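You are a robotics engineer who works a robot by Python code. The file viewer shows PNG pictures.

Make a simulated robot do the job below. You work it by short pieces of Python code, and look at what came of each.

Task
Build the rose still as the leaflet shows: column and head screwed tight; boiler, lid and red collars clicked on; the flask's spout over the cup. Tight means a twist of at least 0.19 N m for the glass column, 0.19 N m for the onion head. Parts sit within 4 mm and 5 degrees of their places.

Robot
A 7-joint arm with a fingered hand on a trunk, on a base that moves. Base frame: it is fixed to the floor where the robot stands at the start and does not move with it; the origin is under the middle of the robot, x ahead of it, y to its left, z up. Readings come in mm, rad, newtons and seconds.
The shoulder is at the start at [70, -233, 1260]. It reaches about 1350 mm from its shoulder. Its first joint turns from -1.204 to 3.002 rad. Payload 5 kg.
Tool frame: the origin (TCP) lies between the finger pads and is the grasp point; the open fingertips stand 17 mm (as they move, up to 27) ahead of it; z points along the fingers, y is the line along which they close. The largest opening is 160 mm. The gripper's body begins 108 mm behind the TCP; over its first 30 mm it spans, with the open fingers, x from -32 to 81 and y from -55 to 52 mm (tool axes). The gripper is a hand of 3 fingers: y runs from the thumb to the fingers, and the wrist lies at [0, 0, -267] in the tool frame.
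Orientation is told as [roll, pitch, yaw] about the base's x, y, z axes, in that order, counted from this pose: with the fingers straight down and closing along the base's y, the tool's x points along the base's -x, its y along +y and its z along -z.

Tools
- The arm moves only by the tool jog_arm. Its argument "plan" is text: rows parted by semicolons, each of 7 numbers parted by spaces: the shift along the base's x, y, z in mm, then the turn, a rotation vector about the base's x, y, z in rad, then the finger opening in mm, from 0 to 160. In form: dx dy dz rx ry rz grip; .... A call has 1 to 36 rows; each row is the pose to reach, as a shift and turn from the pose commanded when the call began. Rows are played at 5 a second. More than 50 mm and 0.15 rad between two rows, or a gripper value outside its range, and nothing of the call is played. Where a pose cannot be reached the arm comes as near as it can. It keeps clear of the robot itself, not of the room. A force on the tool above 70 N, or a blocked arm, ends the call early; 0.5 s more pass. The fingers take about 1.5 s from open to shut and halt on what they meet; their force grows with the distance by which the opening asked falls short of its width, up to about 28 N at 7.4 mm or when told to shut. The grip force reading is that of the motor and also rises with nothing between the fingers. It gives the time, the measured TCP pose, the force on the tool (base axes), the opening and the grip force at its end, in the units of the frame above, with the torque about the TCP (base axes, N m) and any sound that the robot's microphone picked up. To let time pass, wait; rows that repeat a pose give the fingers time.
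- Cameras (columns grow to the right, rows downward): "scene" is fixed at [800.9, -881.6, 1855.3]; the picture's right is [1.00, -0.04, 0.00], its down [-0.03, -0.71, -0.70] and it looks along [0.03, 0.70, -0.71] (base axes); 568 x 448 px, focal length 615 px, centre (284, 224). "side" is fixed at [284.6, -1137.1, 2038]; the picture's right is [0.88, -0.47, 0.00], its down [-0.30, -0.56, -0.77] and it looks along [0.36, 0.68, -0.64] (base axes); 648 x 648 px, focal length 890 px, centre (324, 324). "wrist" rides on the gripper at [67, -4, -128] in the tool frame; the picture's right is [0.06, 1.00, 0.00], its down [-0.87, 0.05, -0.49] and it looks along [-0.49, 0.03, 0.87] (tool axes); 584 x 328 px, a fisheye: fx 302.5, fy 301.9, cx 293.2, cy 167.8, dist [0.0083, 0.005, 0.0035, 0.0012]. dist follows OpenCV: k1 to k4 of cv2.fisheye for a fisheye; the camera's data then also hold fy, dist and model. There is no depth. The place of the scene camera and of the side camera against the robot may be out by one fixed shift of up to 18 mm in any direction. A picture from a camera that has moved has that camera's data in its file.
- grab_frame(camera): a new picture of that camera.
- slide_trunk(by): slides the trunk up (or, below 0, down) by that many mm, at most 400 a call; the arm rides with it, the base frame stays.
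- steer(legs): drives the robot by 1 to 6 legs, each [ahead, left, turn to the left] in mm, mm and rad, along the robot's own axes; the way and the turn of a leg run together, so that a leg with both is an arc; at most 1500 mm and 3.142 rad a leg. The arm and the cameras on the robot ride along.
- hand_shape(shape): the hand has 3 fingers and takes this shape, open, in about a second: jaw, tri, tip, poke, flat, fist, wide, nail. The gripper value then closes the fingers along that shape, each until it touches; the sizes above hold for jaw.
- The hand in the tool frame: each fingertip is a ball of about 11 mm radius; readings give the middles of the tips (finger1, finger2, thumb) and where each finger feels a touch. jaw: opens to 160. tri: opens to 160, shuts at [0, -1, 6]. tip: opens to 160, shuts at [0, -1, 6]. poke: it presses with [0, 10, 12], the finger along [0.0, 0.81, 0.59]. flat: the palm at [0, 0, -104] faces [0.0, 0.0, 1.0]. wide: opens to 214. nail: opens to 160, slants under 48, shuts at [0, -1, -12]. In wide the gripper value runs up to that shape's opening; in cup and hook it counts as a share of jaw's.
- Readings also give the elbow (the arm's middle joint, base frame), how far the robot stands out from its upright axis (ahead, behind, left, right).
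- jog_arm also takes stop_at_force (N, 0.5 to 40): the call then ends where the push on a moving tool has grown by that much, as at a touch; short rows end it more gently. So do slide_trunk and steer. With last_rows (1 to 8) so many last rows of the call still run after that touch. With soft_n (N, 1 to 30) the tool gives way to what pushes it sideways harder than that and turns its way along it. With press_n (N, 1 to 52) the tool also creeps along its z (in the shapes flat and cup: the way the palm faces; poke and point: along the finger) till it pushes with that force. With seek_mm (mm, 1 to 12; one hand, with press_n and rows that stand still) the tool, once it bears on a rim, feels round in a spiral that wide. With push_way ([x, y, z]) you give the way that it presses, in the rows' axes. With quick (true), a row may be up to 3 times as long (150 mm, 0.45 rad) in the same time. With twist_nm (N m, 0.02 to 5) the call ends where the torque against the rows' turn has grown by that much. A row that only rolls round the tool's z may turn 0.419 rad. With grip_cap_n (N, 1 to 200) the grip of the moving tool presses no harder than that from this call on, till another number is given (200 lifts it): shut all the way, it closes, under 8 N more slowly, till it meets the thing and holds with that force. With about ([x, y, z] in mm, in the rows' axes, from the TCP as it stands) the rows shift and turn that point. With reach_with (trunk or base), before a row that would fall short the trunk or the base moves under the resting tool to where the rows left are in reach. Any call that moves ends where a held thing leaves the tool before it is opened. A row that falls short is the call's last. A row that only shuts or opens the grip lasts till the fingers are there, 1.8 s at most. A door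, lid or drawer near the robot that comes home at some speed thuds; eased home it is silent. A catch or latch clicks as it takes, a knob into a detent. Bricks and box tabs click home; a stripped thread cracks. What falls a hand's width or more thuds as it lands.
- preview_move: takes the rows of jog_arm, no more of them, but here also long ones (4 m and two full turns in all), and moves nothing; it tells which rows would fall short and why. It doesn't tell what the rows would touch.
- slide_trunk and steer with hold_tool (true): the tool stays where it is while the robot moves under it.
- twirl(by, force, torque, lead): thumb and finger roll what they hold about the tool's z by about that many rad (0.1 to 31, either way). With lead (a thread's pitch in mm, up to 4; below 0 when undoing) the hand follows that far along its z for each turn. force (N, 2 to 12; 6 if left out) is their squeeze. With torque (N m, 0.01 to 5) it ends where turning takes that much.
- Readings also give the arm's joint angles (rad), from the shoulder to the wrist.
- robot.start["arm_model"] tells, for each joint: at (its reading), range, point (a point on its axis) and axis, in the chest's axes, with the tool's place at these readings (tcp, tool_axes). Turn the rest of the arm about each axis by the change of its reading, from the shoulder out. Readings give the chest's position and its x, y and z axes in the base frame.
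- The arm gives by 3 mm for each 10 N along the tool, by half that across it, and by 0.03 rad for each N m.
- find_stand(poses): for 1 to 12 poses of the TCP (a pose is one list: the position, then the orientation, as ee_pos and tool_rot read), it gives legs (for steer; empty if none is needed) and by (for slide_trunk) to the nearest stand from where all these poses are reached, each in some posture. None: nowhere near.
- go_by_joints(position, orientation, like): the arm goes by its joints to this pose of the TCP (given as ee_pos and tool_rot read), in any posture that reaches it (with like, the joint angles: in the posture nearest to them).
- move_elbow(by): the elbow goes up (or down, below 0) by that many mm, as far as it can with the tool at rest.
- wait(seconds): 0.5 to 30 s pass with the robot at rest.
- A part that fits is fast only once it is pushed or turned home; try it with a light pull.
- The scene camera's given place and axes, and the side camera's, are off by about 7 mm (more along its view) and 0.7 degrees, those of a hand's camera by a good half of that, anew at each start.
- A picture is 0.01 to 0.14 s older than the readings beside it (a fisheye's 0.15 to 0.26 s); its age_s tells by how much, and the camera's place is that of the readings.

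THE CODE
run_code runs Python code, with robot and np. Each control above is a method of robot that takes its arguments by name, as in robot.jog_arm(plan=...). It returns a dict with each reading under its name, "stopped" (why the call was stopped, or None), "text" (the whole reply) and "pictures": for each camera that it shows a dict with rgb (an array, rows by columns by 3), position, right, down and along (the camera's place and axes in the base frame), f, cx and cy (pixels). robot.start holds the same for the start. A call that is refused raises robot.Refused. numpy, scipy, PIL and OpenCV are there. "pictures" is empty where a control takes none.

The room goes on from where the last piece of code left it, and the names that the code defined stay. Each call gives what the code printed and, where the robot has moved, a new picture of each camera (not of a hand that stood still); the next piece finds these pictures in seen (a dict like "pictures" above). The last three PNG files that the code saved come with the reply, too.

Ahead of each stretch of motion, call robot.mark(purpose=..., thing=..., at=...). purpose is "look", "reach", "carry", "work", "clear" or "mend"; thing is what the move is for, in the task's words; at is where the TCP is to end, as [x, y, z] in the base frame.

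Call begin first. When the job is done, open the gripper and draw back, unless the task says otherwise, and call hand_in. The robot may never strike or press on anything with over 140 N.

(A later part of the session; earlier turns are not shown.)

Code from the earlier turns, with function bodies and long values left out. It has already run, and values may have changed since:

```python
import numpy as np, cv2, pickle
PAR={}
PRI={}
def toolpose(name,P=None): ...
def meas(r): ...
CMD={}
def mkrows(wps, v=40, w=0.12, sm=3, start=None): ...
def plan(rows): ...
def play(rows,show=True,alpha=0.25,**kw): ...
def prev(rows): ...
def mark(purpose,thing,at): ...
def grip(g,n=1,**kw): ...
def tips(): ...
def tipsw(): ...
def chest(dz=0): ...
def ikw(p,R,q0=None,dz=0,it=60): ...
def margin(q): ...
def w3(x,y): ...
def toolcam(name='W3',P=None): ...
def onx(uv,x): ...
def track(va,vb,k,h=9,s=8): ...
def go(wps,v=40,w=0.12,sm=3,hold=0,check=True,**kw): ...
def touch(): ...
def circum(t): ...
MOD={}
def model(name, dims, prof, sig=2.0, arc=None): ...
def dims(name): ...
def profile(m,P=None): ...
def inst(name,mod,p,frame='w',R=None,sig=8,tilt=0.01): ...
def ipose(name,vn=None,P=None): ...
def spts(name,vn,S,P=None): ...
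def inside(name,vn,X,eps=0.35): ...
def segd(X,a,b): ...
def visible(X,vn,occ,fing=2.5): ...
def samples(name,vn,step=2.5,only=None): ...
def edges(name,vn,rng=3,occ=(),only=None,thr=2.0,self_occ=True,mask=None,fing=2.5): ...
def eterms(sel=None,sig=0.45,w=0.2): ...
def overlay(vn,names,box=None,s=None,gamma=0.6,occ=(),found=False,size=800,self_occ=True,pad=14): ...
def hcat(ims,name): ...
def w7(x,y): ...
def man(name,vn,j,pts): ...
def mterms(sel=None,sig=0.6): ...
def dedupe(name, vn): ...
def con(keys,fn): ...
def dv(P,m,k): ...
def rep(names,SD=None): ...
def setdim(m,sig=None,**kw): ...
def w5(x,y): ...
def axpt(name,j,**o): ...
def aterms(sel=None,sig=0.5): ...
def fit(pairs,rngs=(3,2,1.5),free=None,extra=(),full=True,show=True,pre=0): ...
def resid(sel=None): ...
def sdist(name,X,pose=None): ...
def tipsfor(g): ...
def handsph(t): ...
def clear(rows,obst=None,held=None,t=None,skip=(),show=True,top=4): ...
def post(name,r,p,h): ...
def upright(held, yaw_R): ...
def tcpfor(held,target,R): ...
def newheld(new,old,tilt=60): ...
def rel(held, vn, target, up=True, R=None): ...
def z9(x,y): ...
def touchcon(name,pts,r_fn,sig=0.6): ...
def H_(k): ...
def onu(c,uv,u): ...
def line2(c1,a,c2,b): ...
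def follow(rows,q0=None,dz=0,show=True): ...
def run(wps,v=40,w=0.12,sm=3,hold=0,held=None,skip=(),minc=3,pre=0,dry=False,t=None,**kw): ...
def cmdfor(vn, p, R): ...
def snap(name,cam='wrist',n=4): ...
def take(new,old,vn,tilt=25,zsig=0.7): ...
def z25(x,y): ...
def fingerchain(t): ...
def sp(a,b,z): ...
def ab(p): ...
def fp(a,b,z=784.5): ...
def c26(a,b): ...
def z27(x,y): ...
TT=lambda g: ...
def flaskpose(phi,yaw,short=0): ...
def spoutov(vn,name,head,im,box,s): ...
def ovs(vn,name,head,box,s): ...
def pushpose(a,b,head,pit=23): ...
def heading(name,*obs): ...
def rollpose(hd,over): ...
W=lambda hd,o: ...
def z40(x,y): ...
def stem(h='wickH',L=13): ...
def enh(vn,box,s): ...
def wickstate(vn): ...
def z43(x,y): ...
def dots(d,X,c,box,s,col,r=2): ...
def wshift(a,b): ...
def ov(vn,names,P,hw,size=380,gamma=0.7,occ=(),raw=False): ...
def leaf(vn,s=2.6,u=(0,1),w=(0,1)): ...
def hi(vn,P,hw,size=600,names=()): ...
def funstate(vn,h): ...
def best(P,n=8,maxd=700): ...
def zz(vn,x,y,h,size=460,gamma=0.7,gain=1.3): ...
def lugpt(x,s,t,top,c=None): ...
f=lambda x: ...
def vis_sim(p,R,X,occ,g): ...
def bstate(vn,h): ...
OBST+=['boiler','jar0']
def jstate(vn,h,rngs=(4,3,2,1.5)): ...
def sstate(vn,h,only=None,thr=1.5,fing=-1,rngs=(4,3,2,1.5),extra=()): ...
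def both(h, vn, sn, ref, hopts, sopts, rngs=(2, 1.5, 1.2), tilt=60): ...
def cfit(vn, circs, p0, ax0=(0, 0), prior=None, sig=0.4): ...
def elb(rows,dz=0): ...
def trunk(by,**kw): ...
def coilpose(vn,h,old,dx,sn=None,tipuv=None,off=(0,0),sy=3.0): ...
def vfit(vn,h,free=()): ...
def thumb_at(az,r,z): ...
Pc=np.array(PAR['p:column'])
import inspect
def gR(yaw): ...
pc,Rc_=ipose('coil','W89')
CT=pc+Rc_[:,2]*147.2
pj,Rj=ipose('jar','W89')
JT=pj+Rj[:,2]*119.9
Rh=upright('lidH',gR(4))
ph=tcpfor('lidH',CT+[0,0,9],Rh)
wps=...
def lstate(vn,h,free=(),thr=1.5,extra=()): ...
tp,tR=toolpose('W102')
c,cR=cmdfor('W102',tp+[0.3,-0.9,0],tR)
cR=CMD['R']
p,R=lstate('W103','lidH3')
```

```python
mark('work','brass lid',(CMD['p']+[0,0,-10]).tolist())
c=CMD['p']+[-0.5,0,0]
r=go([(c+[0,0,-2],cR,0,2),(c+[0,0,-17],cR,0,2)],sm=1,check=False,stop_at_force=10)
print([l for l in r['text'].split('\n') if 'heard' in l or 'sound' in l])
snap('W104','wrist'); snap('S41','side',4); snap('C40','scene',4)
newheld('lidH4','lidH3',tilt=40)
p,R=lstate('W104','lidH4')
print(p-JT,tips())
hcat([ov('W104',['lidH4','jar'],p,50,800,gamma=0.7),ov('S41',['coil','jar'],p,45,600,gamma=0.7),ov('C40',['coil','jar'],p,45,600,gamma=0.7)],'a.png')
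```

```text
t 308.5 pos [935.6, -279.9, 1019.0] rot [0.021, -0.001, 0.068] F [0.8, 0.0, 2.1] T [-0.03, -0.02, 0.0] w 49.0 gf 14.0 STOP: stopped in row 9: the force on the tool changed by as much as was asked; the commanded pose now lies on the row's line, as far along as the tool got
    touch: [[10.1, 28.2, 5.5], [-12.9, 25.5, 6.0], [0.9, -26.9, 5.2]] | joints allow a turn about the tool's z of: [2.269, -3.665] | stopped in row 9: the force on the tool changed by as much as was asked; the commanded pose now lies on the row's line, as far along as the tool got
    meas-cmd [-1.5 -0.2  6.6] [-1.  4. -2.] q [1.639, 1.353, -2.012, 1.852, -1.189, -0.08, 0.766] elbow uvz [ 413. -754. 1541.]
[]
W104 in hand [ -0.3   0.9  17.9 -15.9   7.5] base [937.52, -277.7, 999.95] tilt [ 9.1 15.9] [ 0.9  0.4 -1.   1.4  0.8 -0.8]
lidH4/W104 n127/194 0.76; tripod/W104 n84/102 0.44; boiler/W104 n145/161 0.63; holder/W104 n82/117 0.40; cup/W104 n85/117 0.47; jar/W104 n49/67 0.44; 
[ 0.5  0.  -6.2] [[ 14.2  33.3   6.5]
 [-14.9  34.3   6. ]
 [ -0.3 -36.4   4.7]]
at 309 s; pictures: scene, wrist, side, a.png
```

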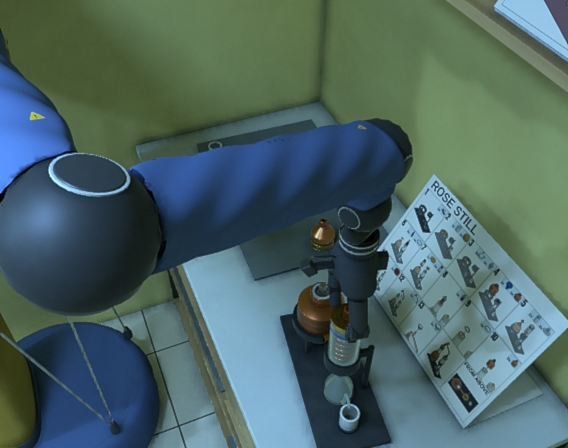

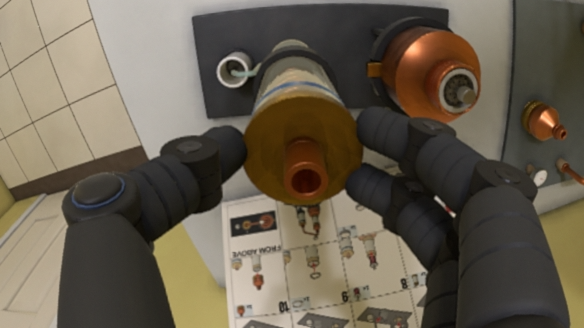

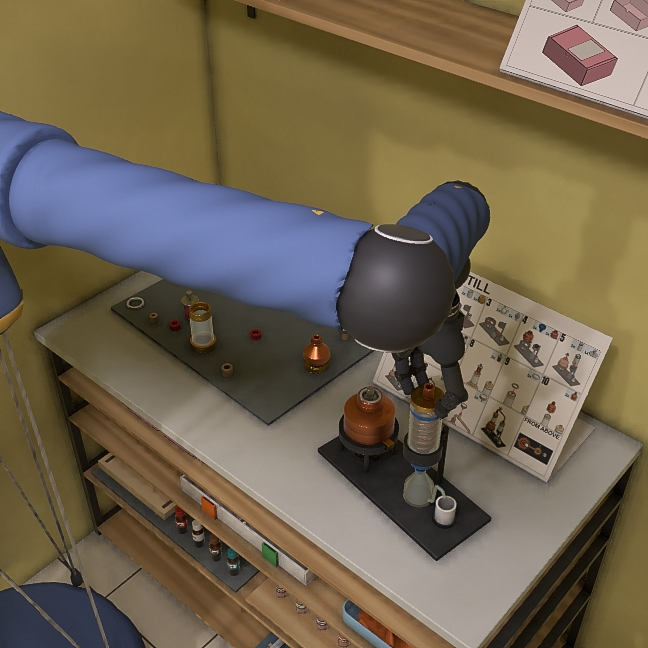

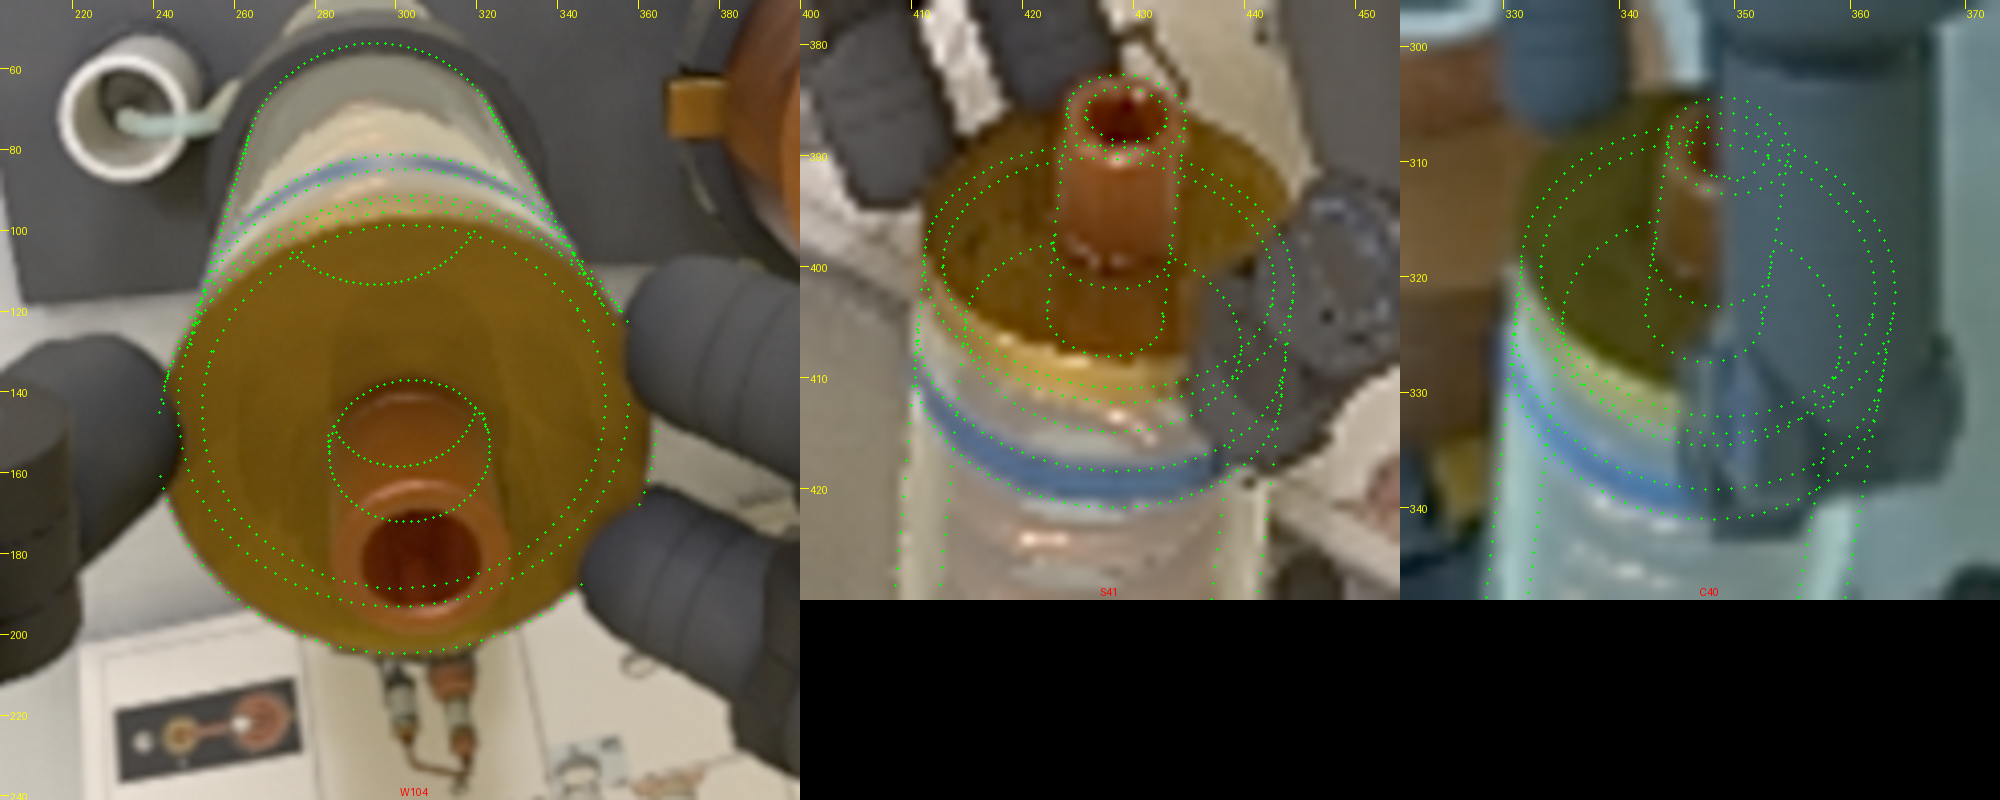

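```python
print(r['text'][:600]); print(CMD['p'])
c=CMD['p'].copy()
r=go([(c+[0,0,-10],cR,0,2)],sm=1,check=False,stop_at_force=18,grip_cap_n=20)
print([l for l in r['text'].split('\n') if 'heard' in l or 'sound' in l])
snap('W105','wrist'); snap('S42','side',4); snap('C41','scene',4)
newheld('lidH5','lidH4',tilt=40)
p,R=lstate('W105','lidH5')
print(p-JT,tips())
hcat([ov('W105',['lidH5','jar'],p,50,800,gamma=0.7),ov('S42',['coil','jar'],p,45,600,gamma=0.7),ov('C41',['coil','jar'],p,45,600,gamma=0.7)],'a.png')
```

```text
clock: 308.5
ee_pos: [935.6, -279.9, 1019.0]
tool_rot: [0.021, -0.001, 0.068]
contact_force: [0.8, 0.0, 2.1]
torque: [-0.03, -0.02, 0.0]
gripper_width: 49.0
gripper_force: 14.0
shape: tip
fingertips: [[14.2, 33.3, 6.5], [-14.9, 34.3, 6.0], [-0.3, -36.4, 4.7]]
touch: [[10.1, 28.2, 5.5], [-12.9, 25.5, 6.0], [0.9, -26.9, 5.2]]
joint angles: [1.639, 1.353, -2.012, 1.852, -1.189, -0.08, 0.766]
elbow: [651.3, -561.3, 1540.9]
joints allow a turn about the tool's z of: [2.269, -3.665]
trunk travel left (down, up): [-936.0, 4.0]
robot x, y, heading: [169.4, 85.7, 0.35]
stands out: [657.0, 280.0, 280.0,
[ 935.6 -279.9 1019. ]
t 310.4 pos [936.4, -279.9, 1015.8] rot [0.027, -0.011, 0.073] F [0.4, 0.6, 4.6] T [0.1, 0.03, 0.01] w 49.1 gf 20.6 STOP: stopped in row 5: the force on the tool changed by as much as was asked; the commanded pose now lies on the row's line, as far along as the tool got
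    touch: [[10.9, 27.7, 5.5], [-12.5, 27.1, 5.7], [1.1, -26.3, 3.4]] | joints allow a turn about the tool's z of: [2.269, -3.665] | heard: snap | stopped in row 5: the force on the tool changed by as much as was asked; the commanded pose now lies on the row's line, as far along as the tool got
    meas-cmd [0.8 0.  6.8] [ 6. -5.  3.] q [1.628, 1.36, -2.005, 1.855, -1.175, -0.087, 0.756] elbow uvz [ 408. -756. 1540.]
['heard: snap']
W105 in hand [ -0.3   1.1  17.2 -14.3  -3.8] base [938.0, -277.51, 998.34] tilt [-10.9   6.1] [ 1.3  1.2 -0.2  2.3  2.6 -1.1]
lidH5/W105 n127/192 0.59; tripod/W105 n82/100 0.39; boiler/W105 n149/160 0.68; holder/W105 n91/120 0.48; cup/W105 n90/118 0.45; jar/W105 n52/64 0.54; 
[ 1.   0.2 -7.8] [[ 15.   35.5   6. ]
 [-14.9  34.3   6. ]
 [  0.2 -34.8   3. ]]
at 310 s; pictures: scene, wrist, side, a.png
```

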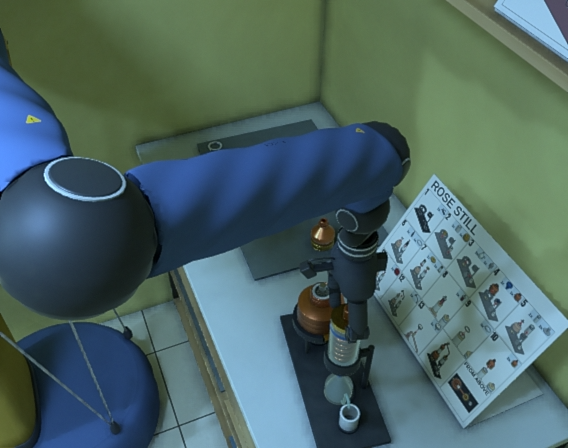

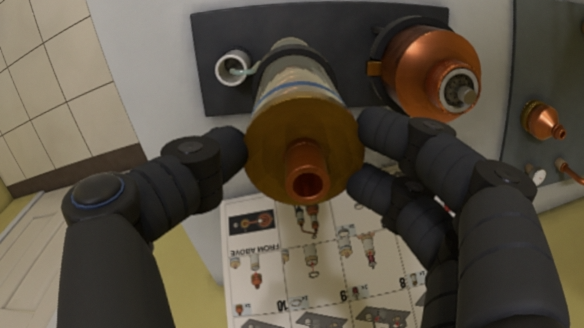

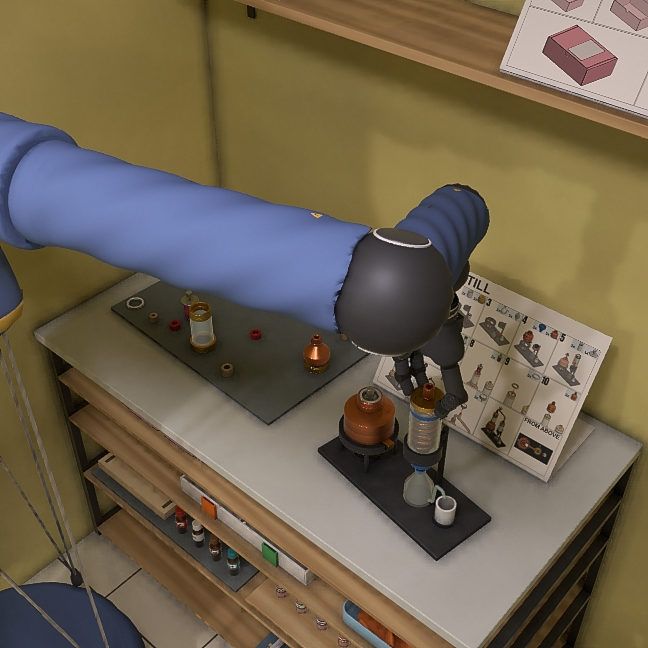

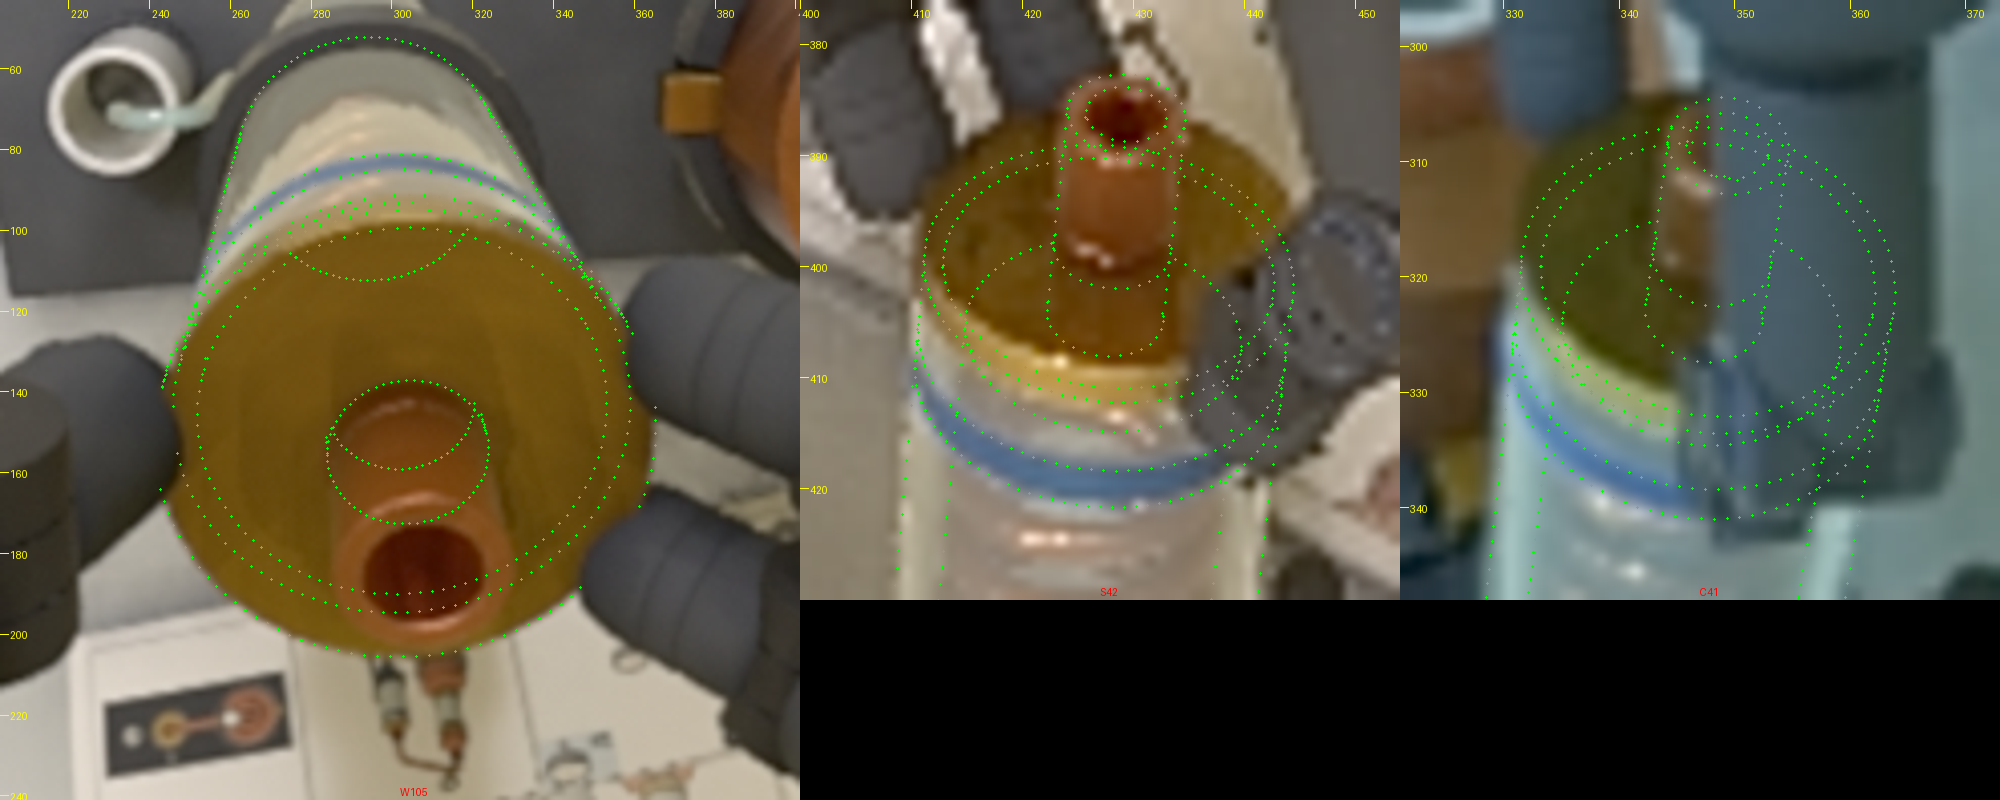

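```python
c=CMD['p'].copy(); cR=CMD['R'].copy(); print(c)
r=go([(c+[0,0,4.5],cR,0,3)],sm=1,hold=3,check=False)
snap('S43','side',4)
r2=go([(c+[0,0,0.5],cR,0,3)],sm=1,hold=2,check=False)
snap('S44','side',4)
hcat([ov('S42',['coil','jar'],p,45,600,gamma=0.7),ov('S43',['coil','jar'],p,45,600,gamma=0.7),ov('S44',['coil','jar'],p,45,600,gamma=0.7)],'a.png')
```

```text
[ 936.4 -279.9 1015.8]
t 311.5 pos [934.9, -279.8, 1018.0] rot [0.025, -0.014, 0.073] F [-1.0, 0.8, -3.7] T [0.0, 0.01, -0.01] w 48.8 gf 19.7  
    mean force: [0.19, 0.15, -3.39] | touch: [[10.2, 27.2, 6.8], [-11.8, 26.8, 6.2], [1.4, -27.5, 3.9]] | joints allow a turn about the tool's z of: [2.269, -3.665]
    meas-cmd [-1.5  0.1 -2.3] [-2. -3. -0.] q [1.63, 1.36, -2.004, 1.861, -1.183, -0.091, 0.761] elbow uvz [ 408. -760. 1540.]
t 312.4 pos [936.0, -278.9, 1017.4] rot [0.024, -0.016, 0.072] F [0.3, -1.1, 3.7] T [0.03, 0.01, 0.0] w 48.5 gf 20.3  
    mean force: [0.23, -1.23, 3.27] | touch: [[11.3, 28.0, 5.8], [-11.5, 26.9, 5.8], [1.0, -26.9, 4.1]] | joints allow a turn about the tool's z of: [2.269, -3.665]
    meas-cmd [-0.4  1.   1.1] [-3. -5. -1.] q [1.627, 1.358, -2.002, 1.857, -1.178, -0.091, 0.759] elbow uvz [ 407. -758. 1538.]
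at 312 s; pictures: scene, wrist, side, a.png
```

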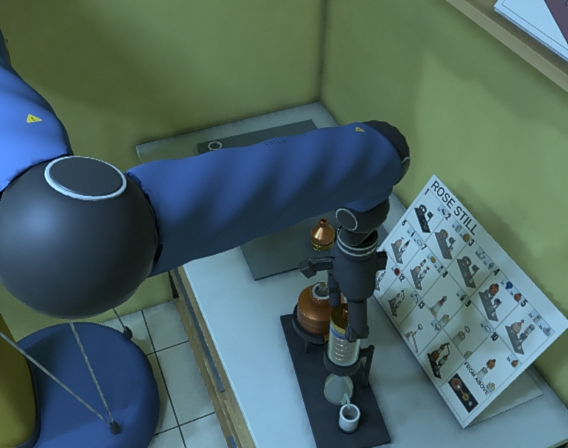

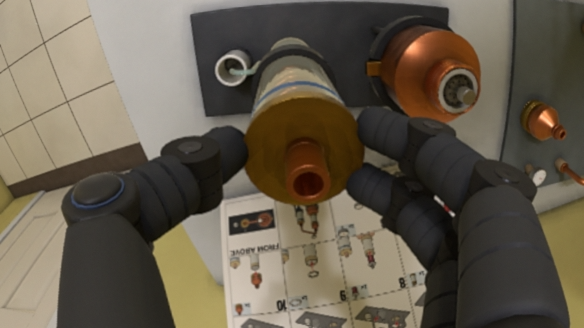

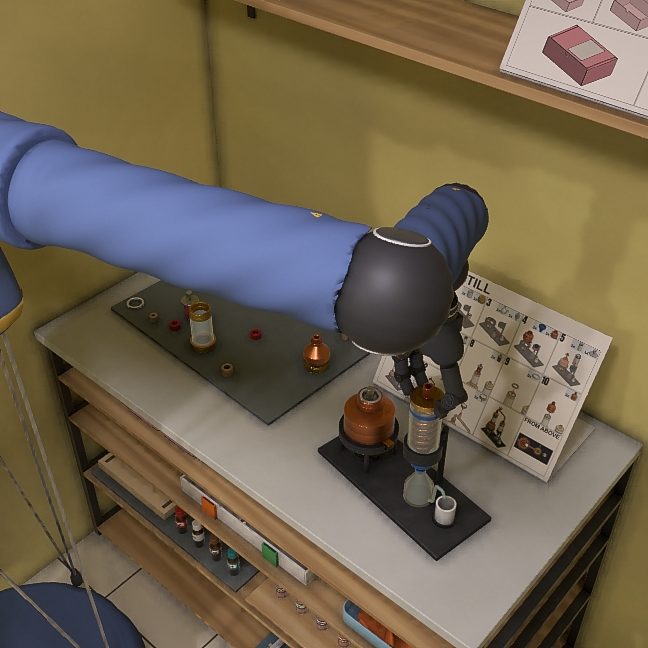

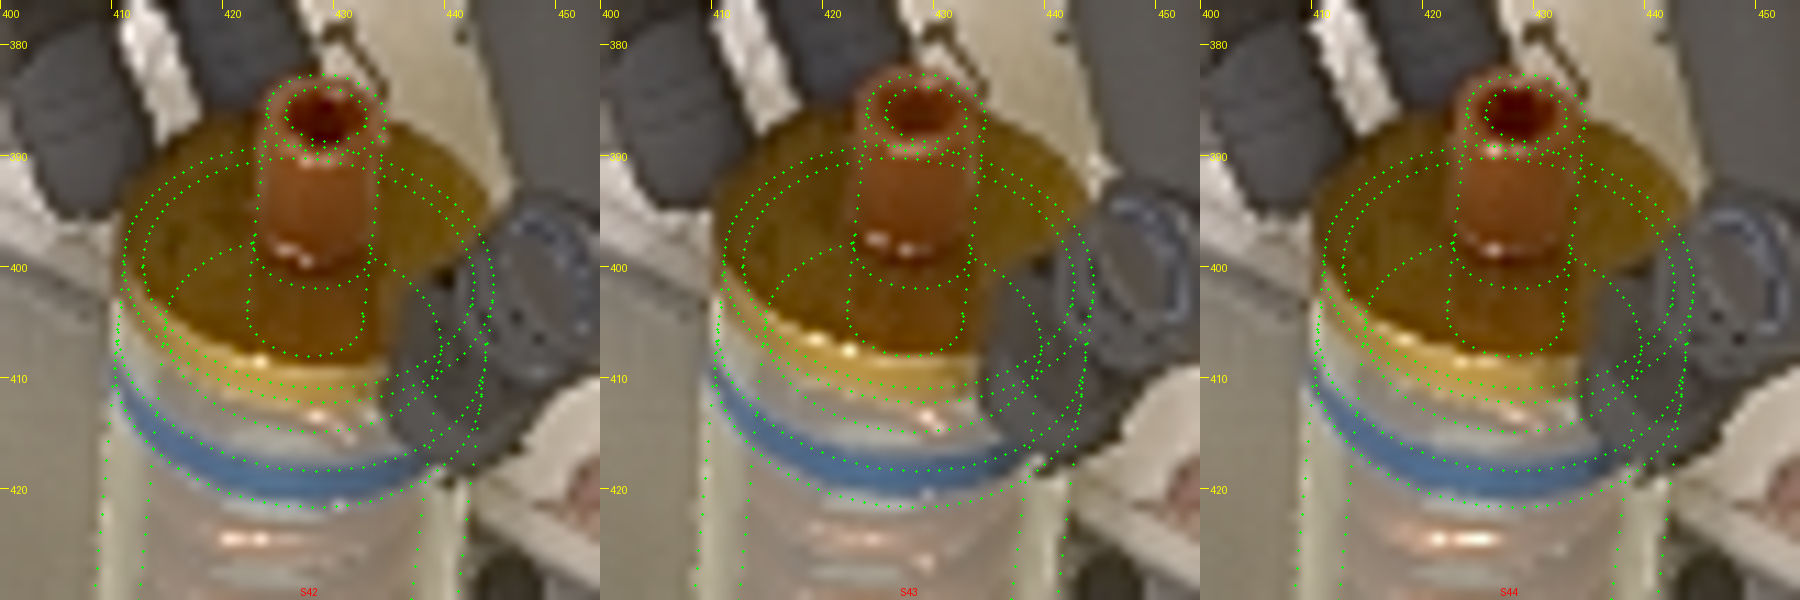

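```python
Pcm=Pc-[0,0,50]
hcat([ov(v,[],Pcm,75,640,gamma=0.6) for v in ['W100','W101','W57']],'a.png')
hcat([ov(v,[],Pcm,75,640,gamma=0.6) for v in ['W37','W38','S38']],'b.png')
print(best(Pcm,20))
```

```text
[(123, 'W100', [531.0, 51.0], 45), (146, 'W101', [487.0, 36.0], 53), (164, 'W58', [526.0, 94.0], 44), (188, 'W57', [487.0, 72.0], 52), (189, 'W39', [47.0, 237.0], 32), (193, 'W40', [53.0, 229.0], 33), (202, 'W38', [69.0, 213.0], 37), (223, 'W99', [410.0, 23.0], 67), (227, 'W77', [132.0, 311.0], 28), (237, 'W75', [139.0, 289.0], 32), (246, 'W37', [109.0, 158.0], 28), (271, 'W72', [573.0, 57.0], 38), (305, 'W71', [524.0, 40.0], 47), (452, 'W2', [180.0, 118.0], 61), (453, 'W1', [179.0, 118.0], 61), (561, 'W0', [231.0, 242.0], 45), (622, 'W7', [525.0, 203.0], 23)]
at 312 s; pictures: a.png, b.png
```

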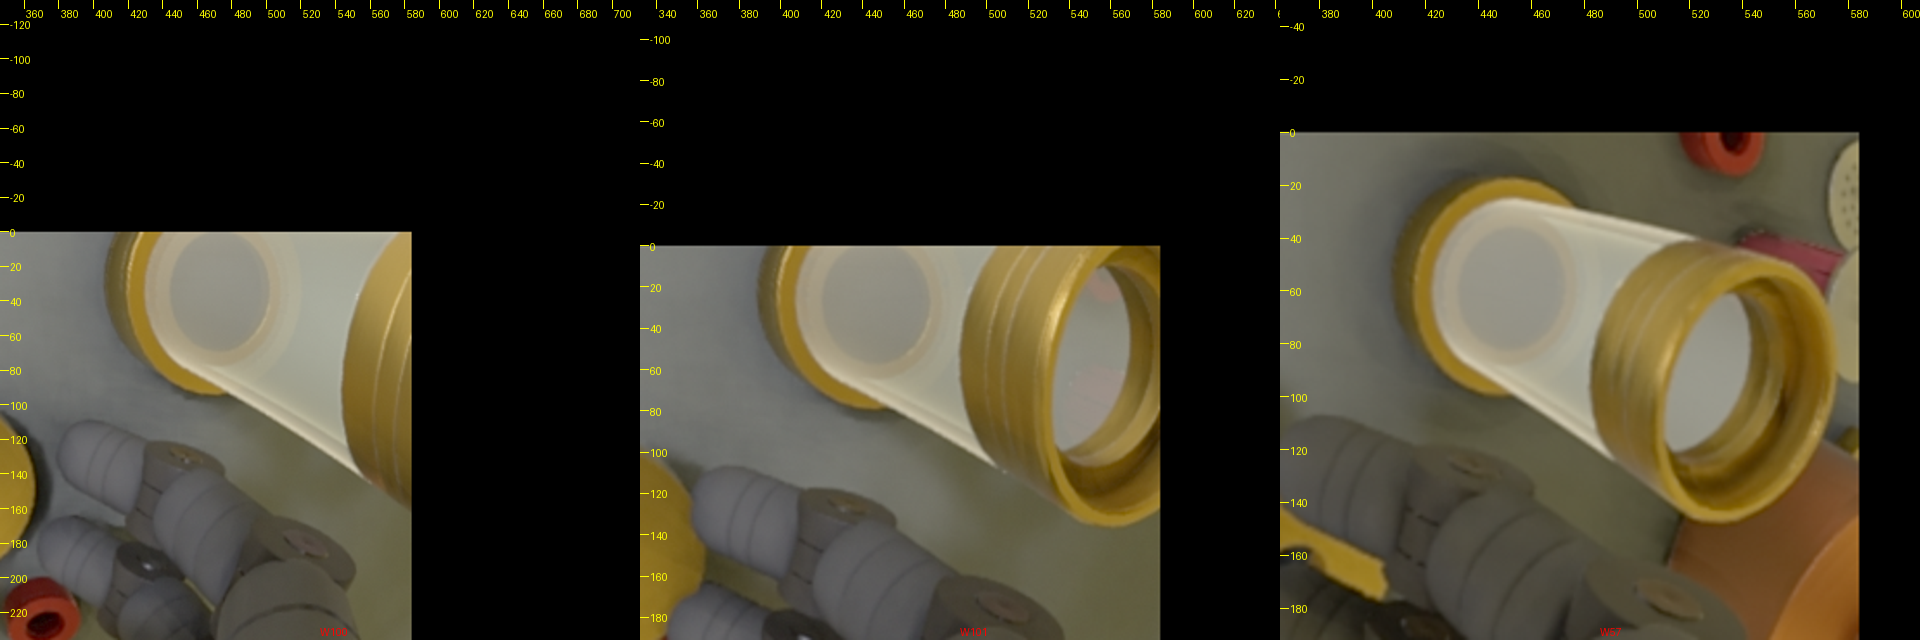

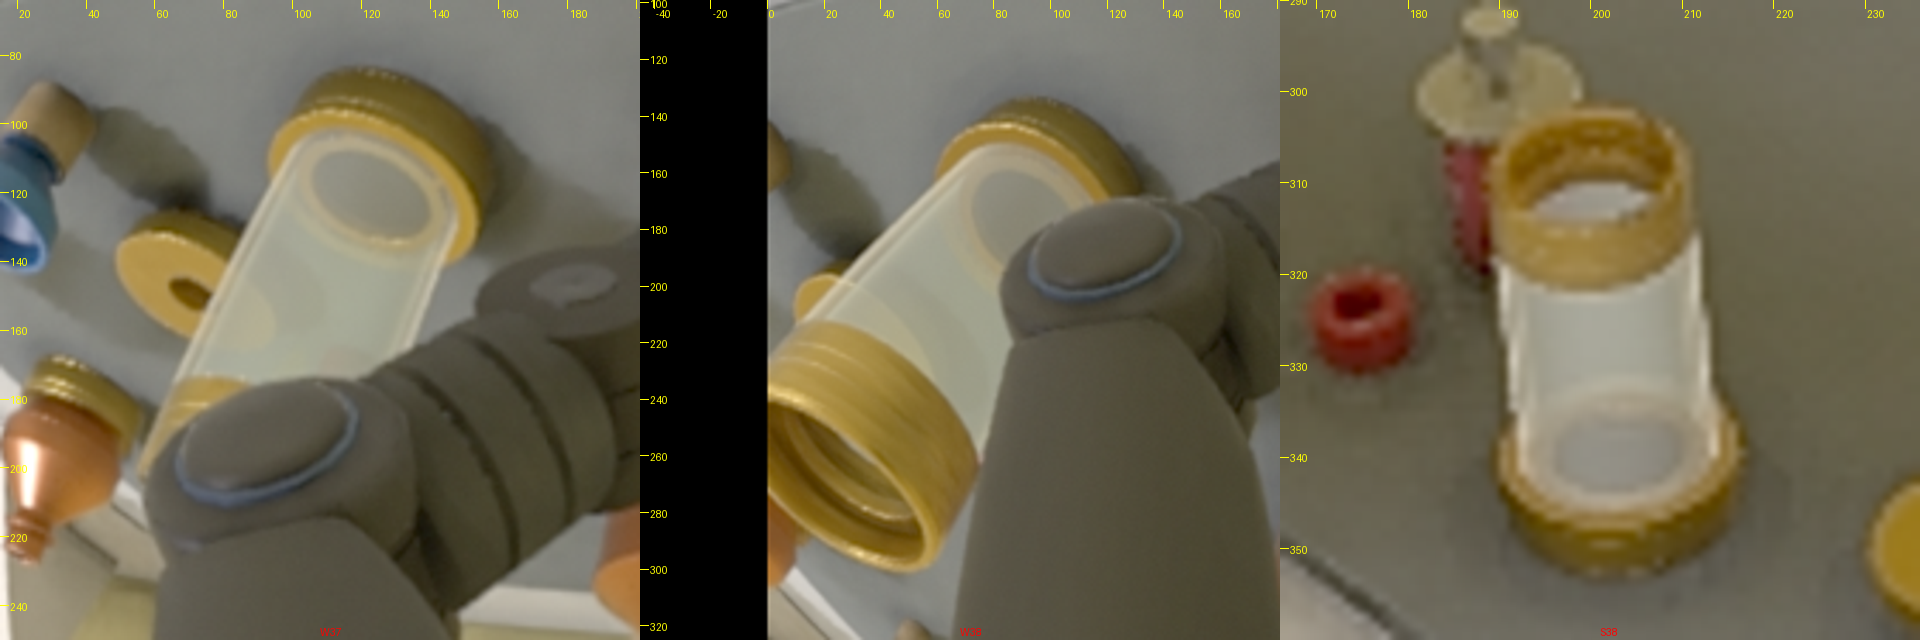

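```python
model('column',dict(rn=28.5,hn=17.0,r=23.3,hb=84.0,H=102.0,rc=20.6,dc=7.0,ri=17.5,rs=24.0,hs=14.0,rl=17.0),'[(rs,0),(rn,0),(rn,hn),(r,hn),(r,hb),(r,H),(rc,H),(rc,H-dc),(ri,H-dc),(ri,hb),(20.5,hb),(20.5,hn),(rl,hn),(rl,hs),(rs,hs),(rs,0)]',sig=2.5)
inst('col0','column',[751.3,309.1,760.6]); PRI['i:col0'][1][2]=0.8
vs=['W100','W101','W57','W58','W99','W37','W38','W39']
prs=[('col0',v,dict(thr=1.5,fing=3,only=[1,2,3,4,5,6])) for v in vs]+[('col0','S38',dict(thr=1.5,only=[1,2,3,4,5,6]))]
fit(prs+[('lid0',v,dict(thr=1.5,fing=2)) for v in ['W99','W100','W57']],rngs=(5,4,3,2,1.5),full=False,free=['i:col0','d:column']+['v:'+v for v in vs],show=False)
print(PAR['i:col0'],{k:round(float(x),1) for k,x in zip(MOD['column']['names'],PAR['d:column'])}); resid(lambda a,b:a=='col0')
hcat([ov(v,['col0'],Pcm,65,640,gamma=0.6) for v in ['W99','W101','W57']],'a.png')
hcat([ov(v,['col0'],Pcm,65,640,gamma=0.6) for v in ['W37','W38','S38']],'b.png')
```

```text
[751.2 307.3 759.9  -0.   -0. ] {'rn': 28.4, 'hn': 15.5, 'r': 23.3, 'hb': 84.4, 'H': 103.2, 'rc': 20.7, 'dc': 7.0, 'ri': 17.5, 'rs': 24.0, 'hs': 14.0, 'rl': 17.0}
col0/W100 n157/177 0.27; col0/W101 n219/250 0.47; col0/W57 n332/393 0.40; col0/W58 n232/316 0.38; col0/W99 n184/210 0.35; col0/W37 n150/175 0.31; col0/W38 n157/181 0.39; col0/W39 n128/139 0.24; col0/S38 n108/138 0.43;
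at 312 s; pictures: a.png, b.png
```

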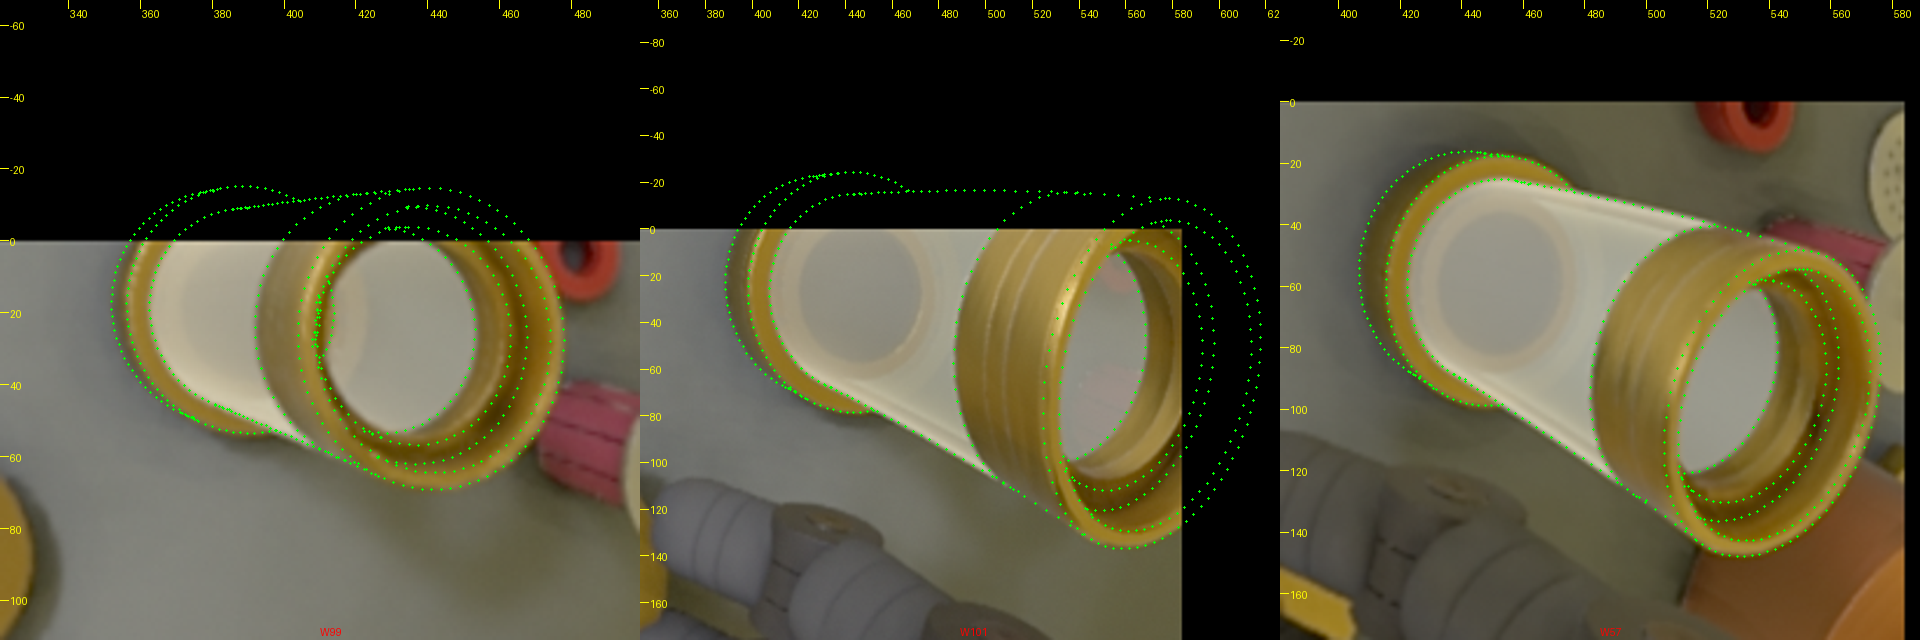

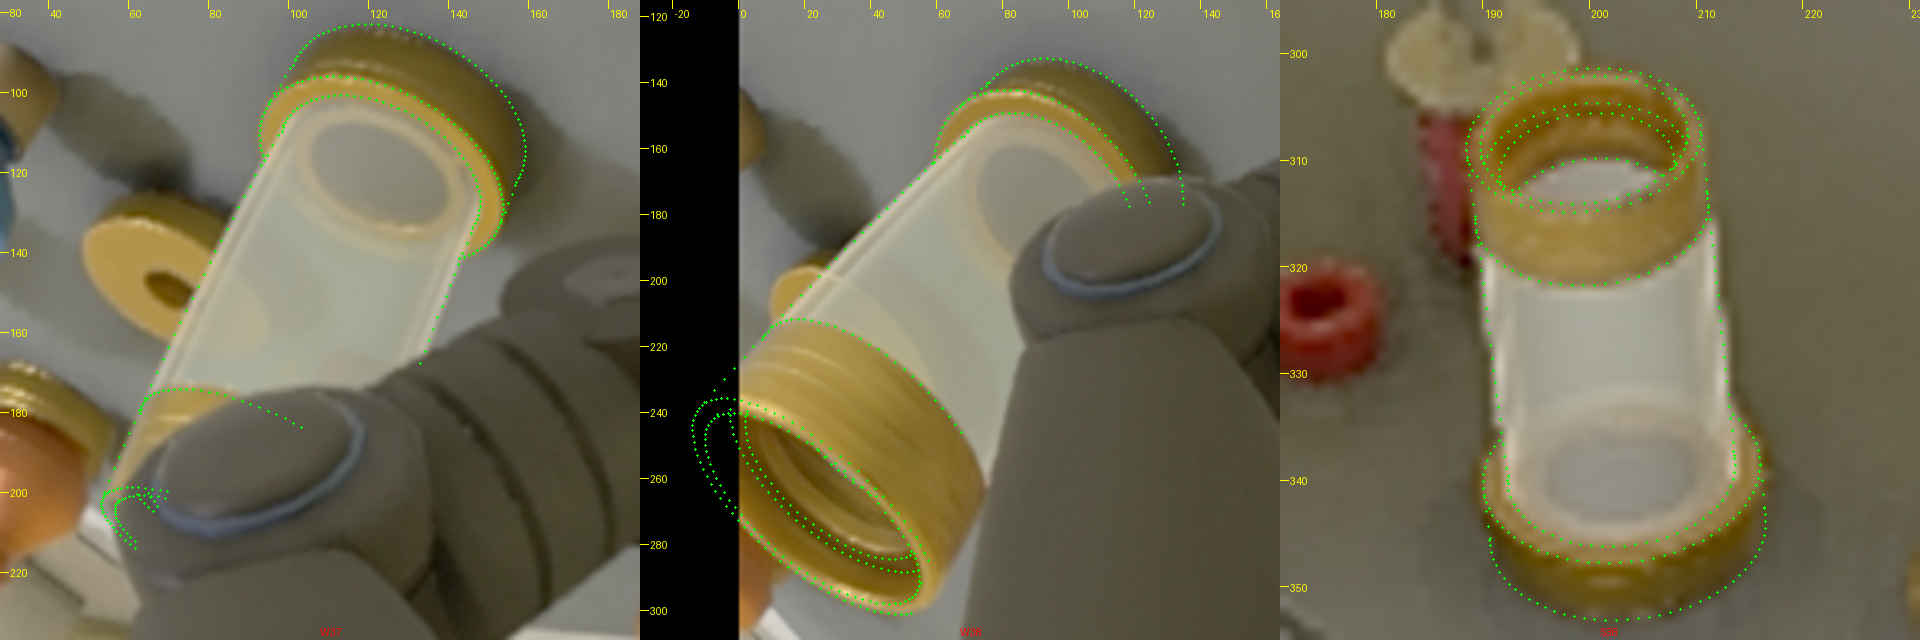

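```python
inst('lid','lid',JT+[0.3,0,-7.6]); OBST.append('lid'); OBST.remove('o_column'); OBST.append('col0')
C0=PAR['i:col0'][:3].copy()
Rk=gR(115); pk=C0+[0,0,92.5]-Rk@np.array([0,1.5,5.5]); print(pk)
c=CMD['p'].copy()
wps=[(c+[0,0,1],CMD['R'],68,1),(c+[0,0,50],CMD['R'],68,18),(np.array([900,-150,1075]),gR(25),68),(np.array([790,200,960]),gR(100),68),(pk+[0,0,42],Rk,68,25)]
rows=mkrows(wps); print(len(rows))
r=run(wps,hold=3,skip=('lid','jar'),dry=True)
# check joint room at the boiler for the screw
for yaw in (230,180,120,60,0,-60,-100):
    pass
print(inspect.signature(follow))
```

```text
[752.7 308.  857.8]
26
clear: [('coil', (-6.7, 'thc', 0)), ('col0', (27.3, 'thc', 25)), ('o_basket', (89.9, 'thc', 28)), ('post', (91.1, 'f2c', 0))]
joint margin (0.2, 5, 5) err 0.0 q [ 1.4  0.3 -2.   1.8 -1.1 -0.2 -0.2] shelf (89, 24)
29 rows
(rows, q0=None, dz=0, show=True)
at 312 s; pictures: none, as the robot has not moved
```

```python
mark('clear','brass lid',(c+[0,0,55]).tolist())
r=grip(66)
mark('reach','glass column',pk.tolist())
wps=[(c+[0,0,58],CMD['R'],68,18),(np.array([900,-150,1080]),gR(25),68),(np.array([790,200,960]),gR(100),68),(pk+[0,0,42],Rk,68,25)]
rows=mkrows(wps); print([np.round(x[0]-c).tolist() for x in rows[:7]])
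r=run(wps,hold=3,skip=('lid','jar','coil'))
snap('W106','wrist')
fit([('col0','W106',dict(thr=1.5,fing=3,only=[1,2,3,4,5,6]))],rngs=(5,4,3,2,1.5),full=False,free=['v:W106'],show=False); print(PAR['v:W106']); resid(lambda a,b:b=='W106')
hcat([ov('W106',['col0'],Pc-[0,0,30],60,800,gamma=0.6)],'a.png')
```

```text
t 314.0 pos [935.9, -279.4, 1017.2] rot [0.024, -0.013, 0.073] F [-0.5, 1.1, -0.8] T [-0.02, 0.06, 0.02] w 65.6 gf 0.1  
    mean force: [-0.03, -0.56, 0.31] | joints allow a turn about the tool's z of: [2.269, -3.665]
    meas-cmd [-0.5  0.5  0.9] [-3. -2. -0.] q [1.625, 1.358, -2.002, 1.857, -1.178, -0.091, 0.759] elbow uvz [ 407. -758. 1538.]
[[0.0, 0.0, 6.0], [0.0, 0.0, 18.0], [0.0, 0.0, 35.0], [-3.0, 9.0, 49.0], [-9.0, 31.0, 58.0], [-18.0, 66.0, 61.0], [-29.0, 103.0, 61.0]]
clear: [('col0', (27.3, 'thc', 24)), ('o_basket', (89.9, 'thc', 27)), ('holder', (92.4, 'thc', 0)), ('post', (97.2, 'f2c', 0))]
joint margin (0.19, 5, 4) err 0.0 q [ 1.4  0.3 -2.   1.8 -1.1 -0.2 -0.2] shelf (89, 27)
t 319.7 pos [752.8, 307.5, 899.5] rot [0.03, 0.002, 2.012] F [0.3, -0.2, -0.5] T [0.0, 0.03, 0.01] w 67.0 gf 0.0  
    mean force: [0.42, 0.17, -0.1] | joints allow a turn about the tool's z of: [3.316, -2.967]
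    meas-cmd [ 0.1 -0.5 -0.3] [-3.  2.  5.] q [1.433, 0.304, -2.025, 1.78, -1.121, -0.204, -0.199] elbow uvz [ 794. -351. 1454.]
[-0.2  1.6  0.1  0.7  1.1 -0. ]
col0/W106 n252/319 0.47;
at 320 s; pictures: scene, wrist, side, a.png
```

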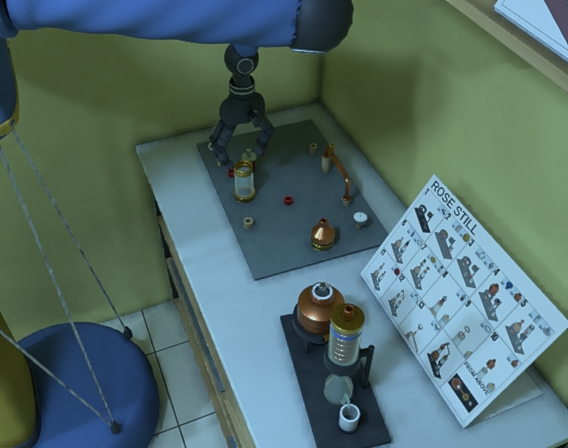

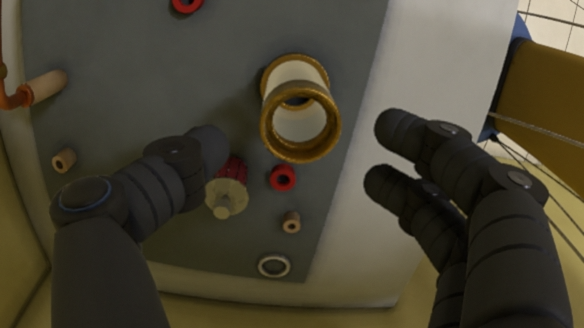

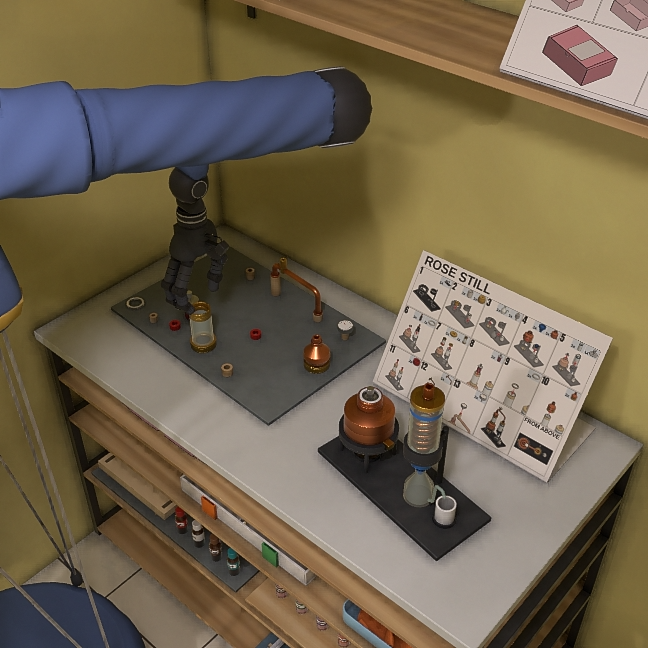

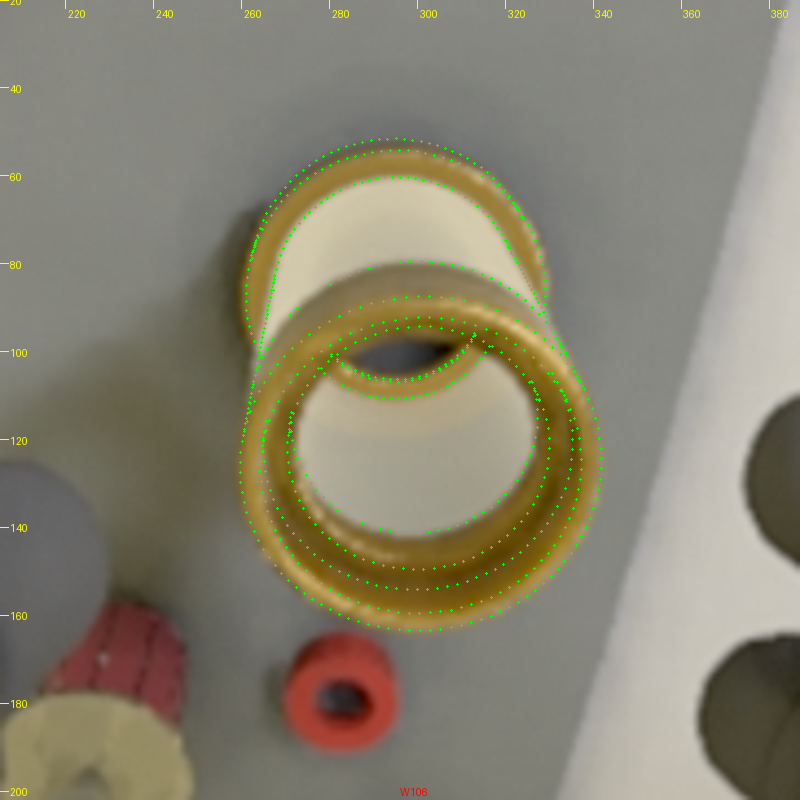

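```python
pk=C0+[0,0,92.5]-Rk@np.array([0,1.9,5.5])
c,cR=cmdfor('W106',pk,Rk)
r=run([(c+[0,0,10],cR,60,16),(c,cR,56,10)],hold=1,skip=('col0',))
snap('W107','wrist')
fit([('col0','W107',dict(thr=1.5,fing=2,only=[1,2,3,4,5,6]))],rngs=(4,3,2,1.5),full=False,free=['v:W107'],show=False); print(PAR['v:W107']); resid(lambda a,b:b=='W107')
tp,tR=toolpose('W107'); print(tR.T@(C0+[0,0,92.5]-tp))
r=grip(0,grip_cap_n=20)
snap('W108','wrist')
take('colH','col0','W107',tilt=40,zsig=0.7)
fit([('colH','W108',dict(thr=1.5,fing=0,only=[1,2,3,4,5,6]))],rngs=(4,3,2,1.5),full=False,free=['i:colH'],show=False); print(PAR['i:colH']); resid(lambda a,b:b=='W108')
P,Rq=ipose('colH','W108'); print(P-C0,Rq[:2,2]*1000,tips())
hcat([ov('W108',['colH'],Pc-[0,0,30],60,800,gamma=0.6)],'a.png')
```

```text
clear: [('o_basket', (69.9, 'thc', 6)), ('floor', (77.9, 'thc', 6)), ('funholder', (96.8, 'f1c', 6)), ('col1', (99.7, 'f2c', 5))]
joint margin (0.31, 5, 0) err 0.0 q [ 1.3  0.3 -2.   1.7 -1.1 -0.3 -0.3] shelf (89, 0)
t 321.5 pos [752.3, 307.6, 857.9] rot [0.023, -0.002, 2.001] F [-0.4, 0.5, 0.4] T [-0.01, 0.03, -0.02] w 55.6 gf 0.1  
    joints allow a turn about the tool's z of: [3.316, -2.967]
    meas-cmd [-0.5 -0.2  0.1] [ 1.  0. -3.] q [1.379, 0.295, -2.042, 1.728, -1.079, -0.243, -0.234] elbow uvz [ 794. -345. 1426.]
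[-0.9  0.7  0.4  0.1  1.7 -0. ]
col0/W107 n316/378 0.51; 
[1.5 0.8 5.7]
t 323.1 pos [752.2, 307.5, 857.6] rot [0.024, -0.001, 2.0] F [0.6, 0.7, 0.8] T [0.0, -0.01, -0.01] w 37.1 gf 20.1  
    mean force: [0.2, -0.09, 0.01] | touch: [[12.1, 21.3, 6.6], [-9.1, 22.3, 5.8], [-0.2, -20.6, 5.3]] | joints allow a turn about the tool's z of: [3.316, -2.967]
    meas-cmd [-0.6 -0.3 -0.2] [-0.  1. -4.] q [1.379, 0.293, -2.042, 1.728, -1.079, -0.243, -0.234] elbow uvz [ 795. -346. 1425.]
[ 0.6 -0.8 97.7  3.2 -5.8]
colH/W108 n312/365 0.50; 
[-0.  -0.3 -0.3] [-7.1 -2.3] [[ 15.4  30.    5.8]
 [-15.   28.5   6.3]
 [ -0.3 -30.5   4. ]]
at 323 s; pictures: scene, wrist, side, a.png
```

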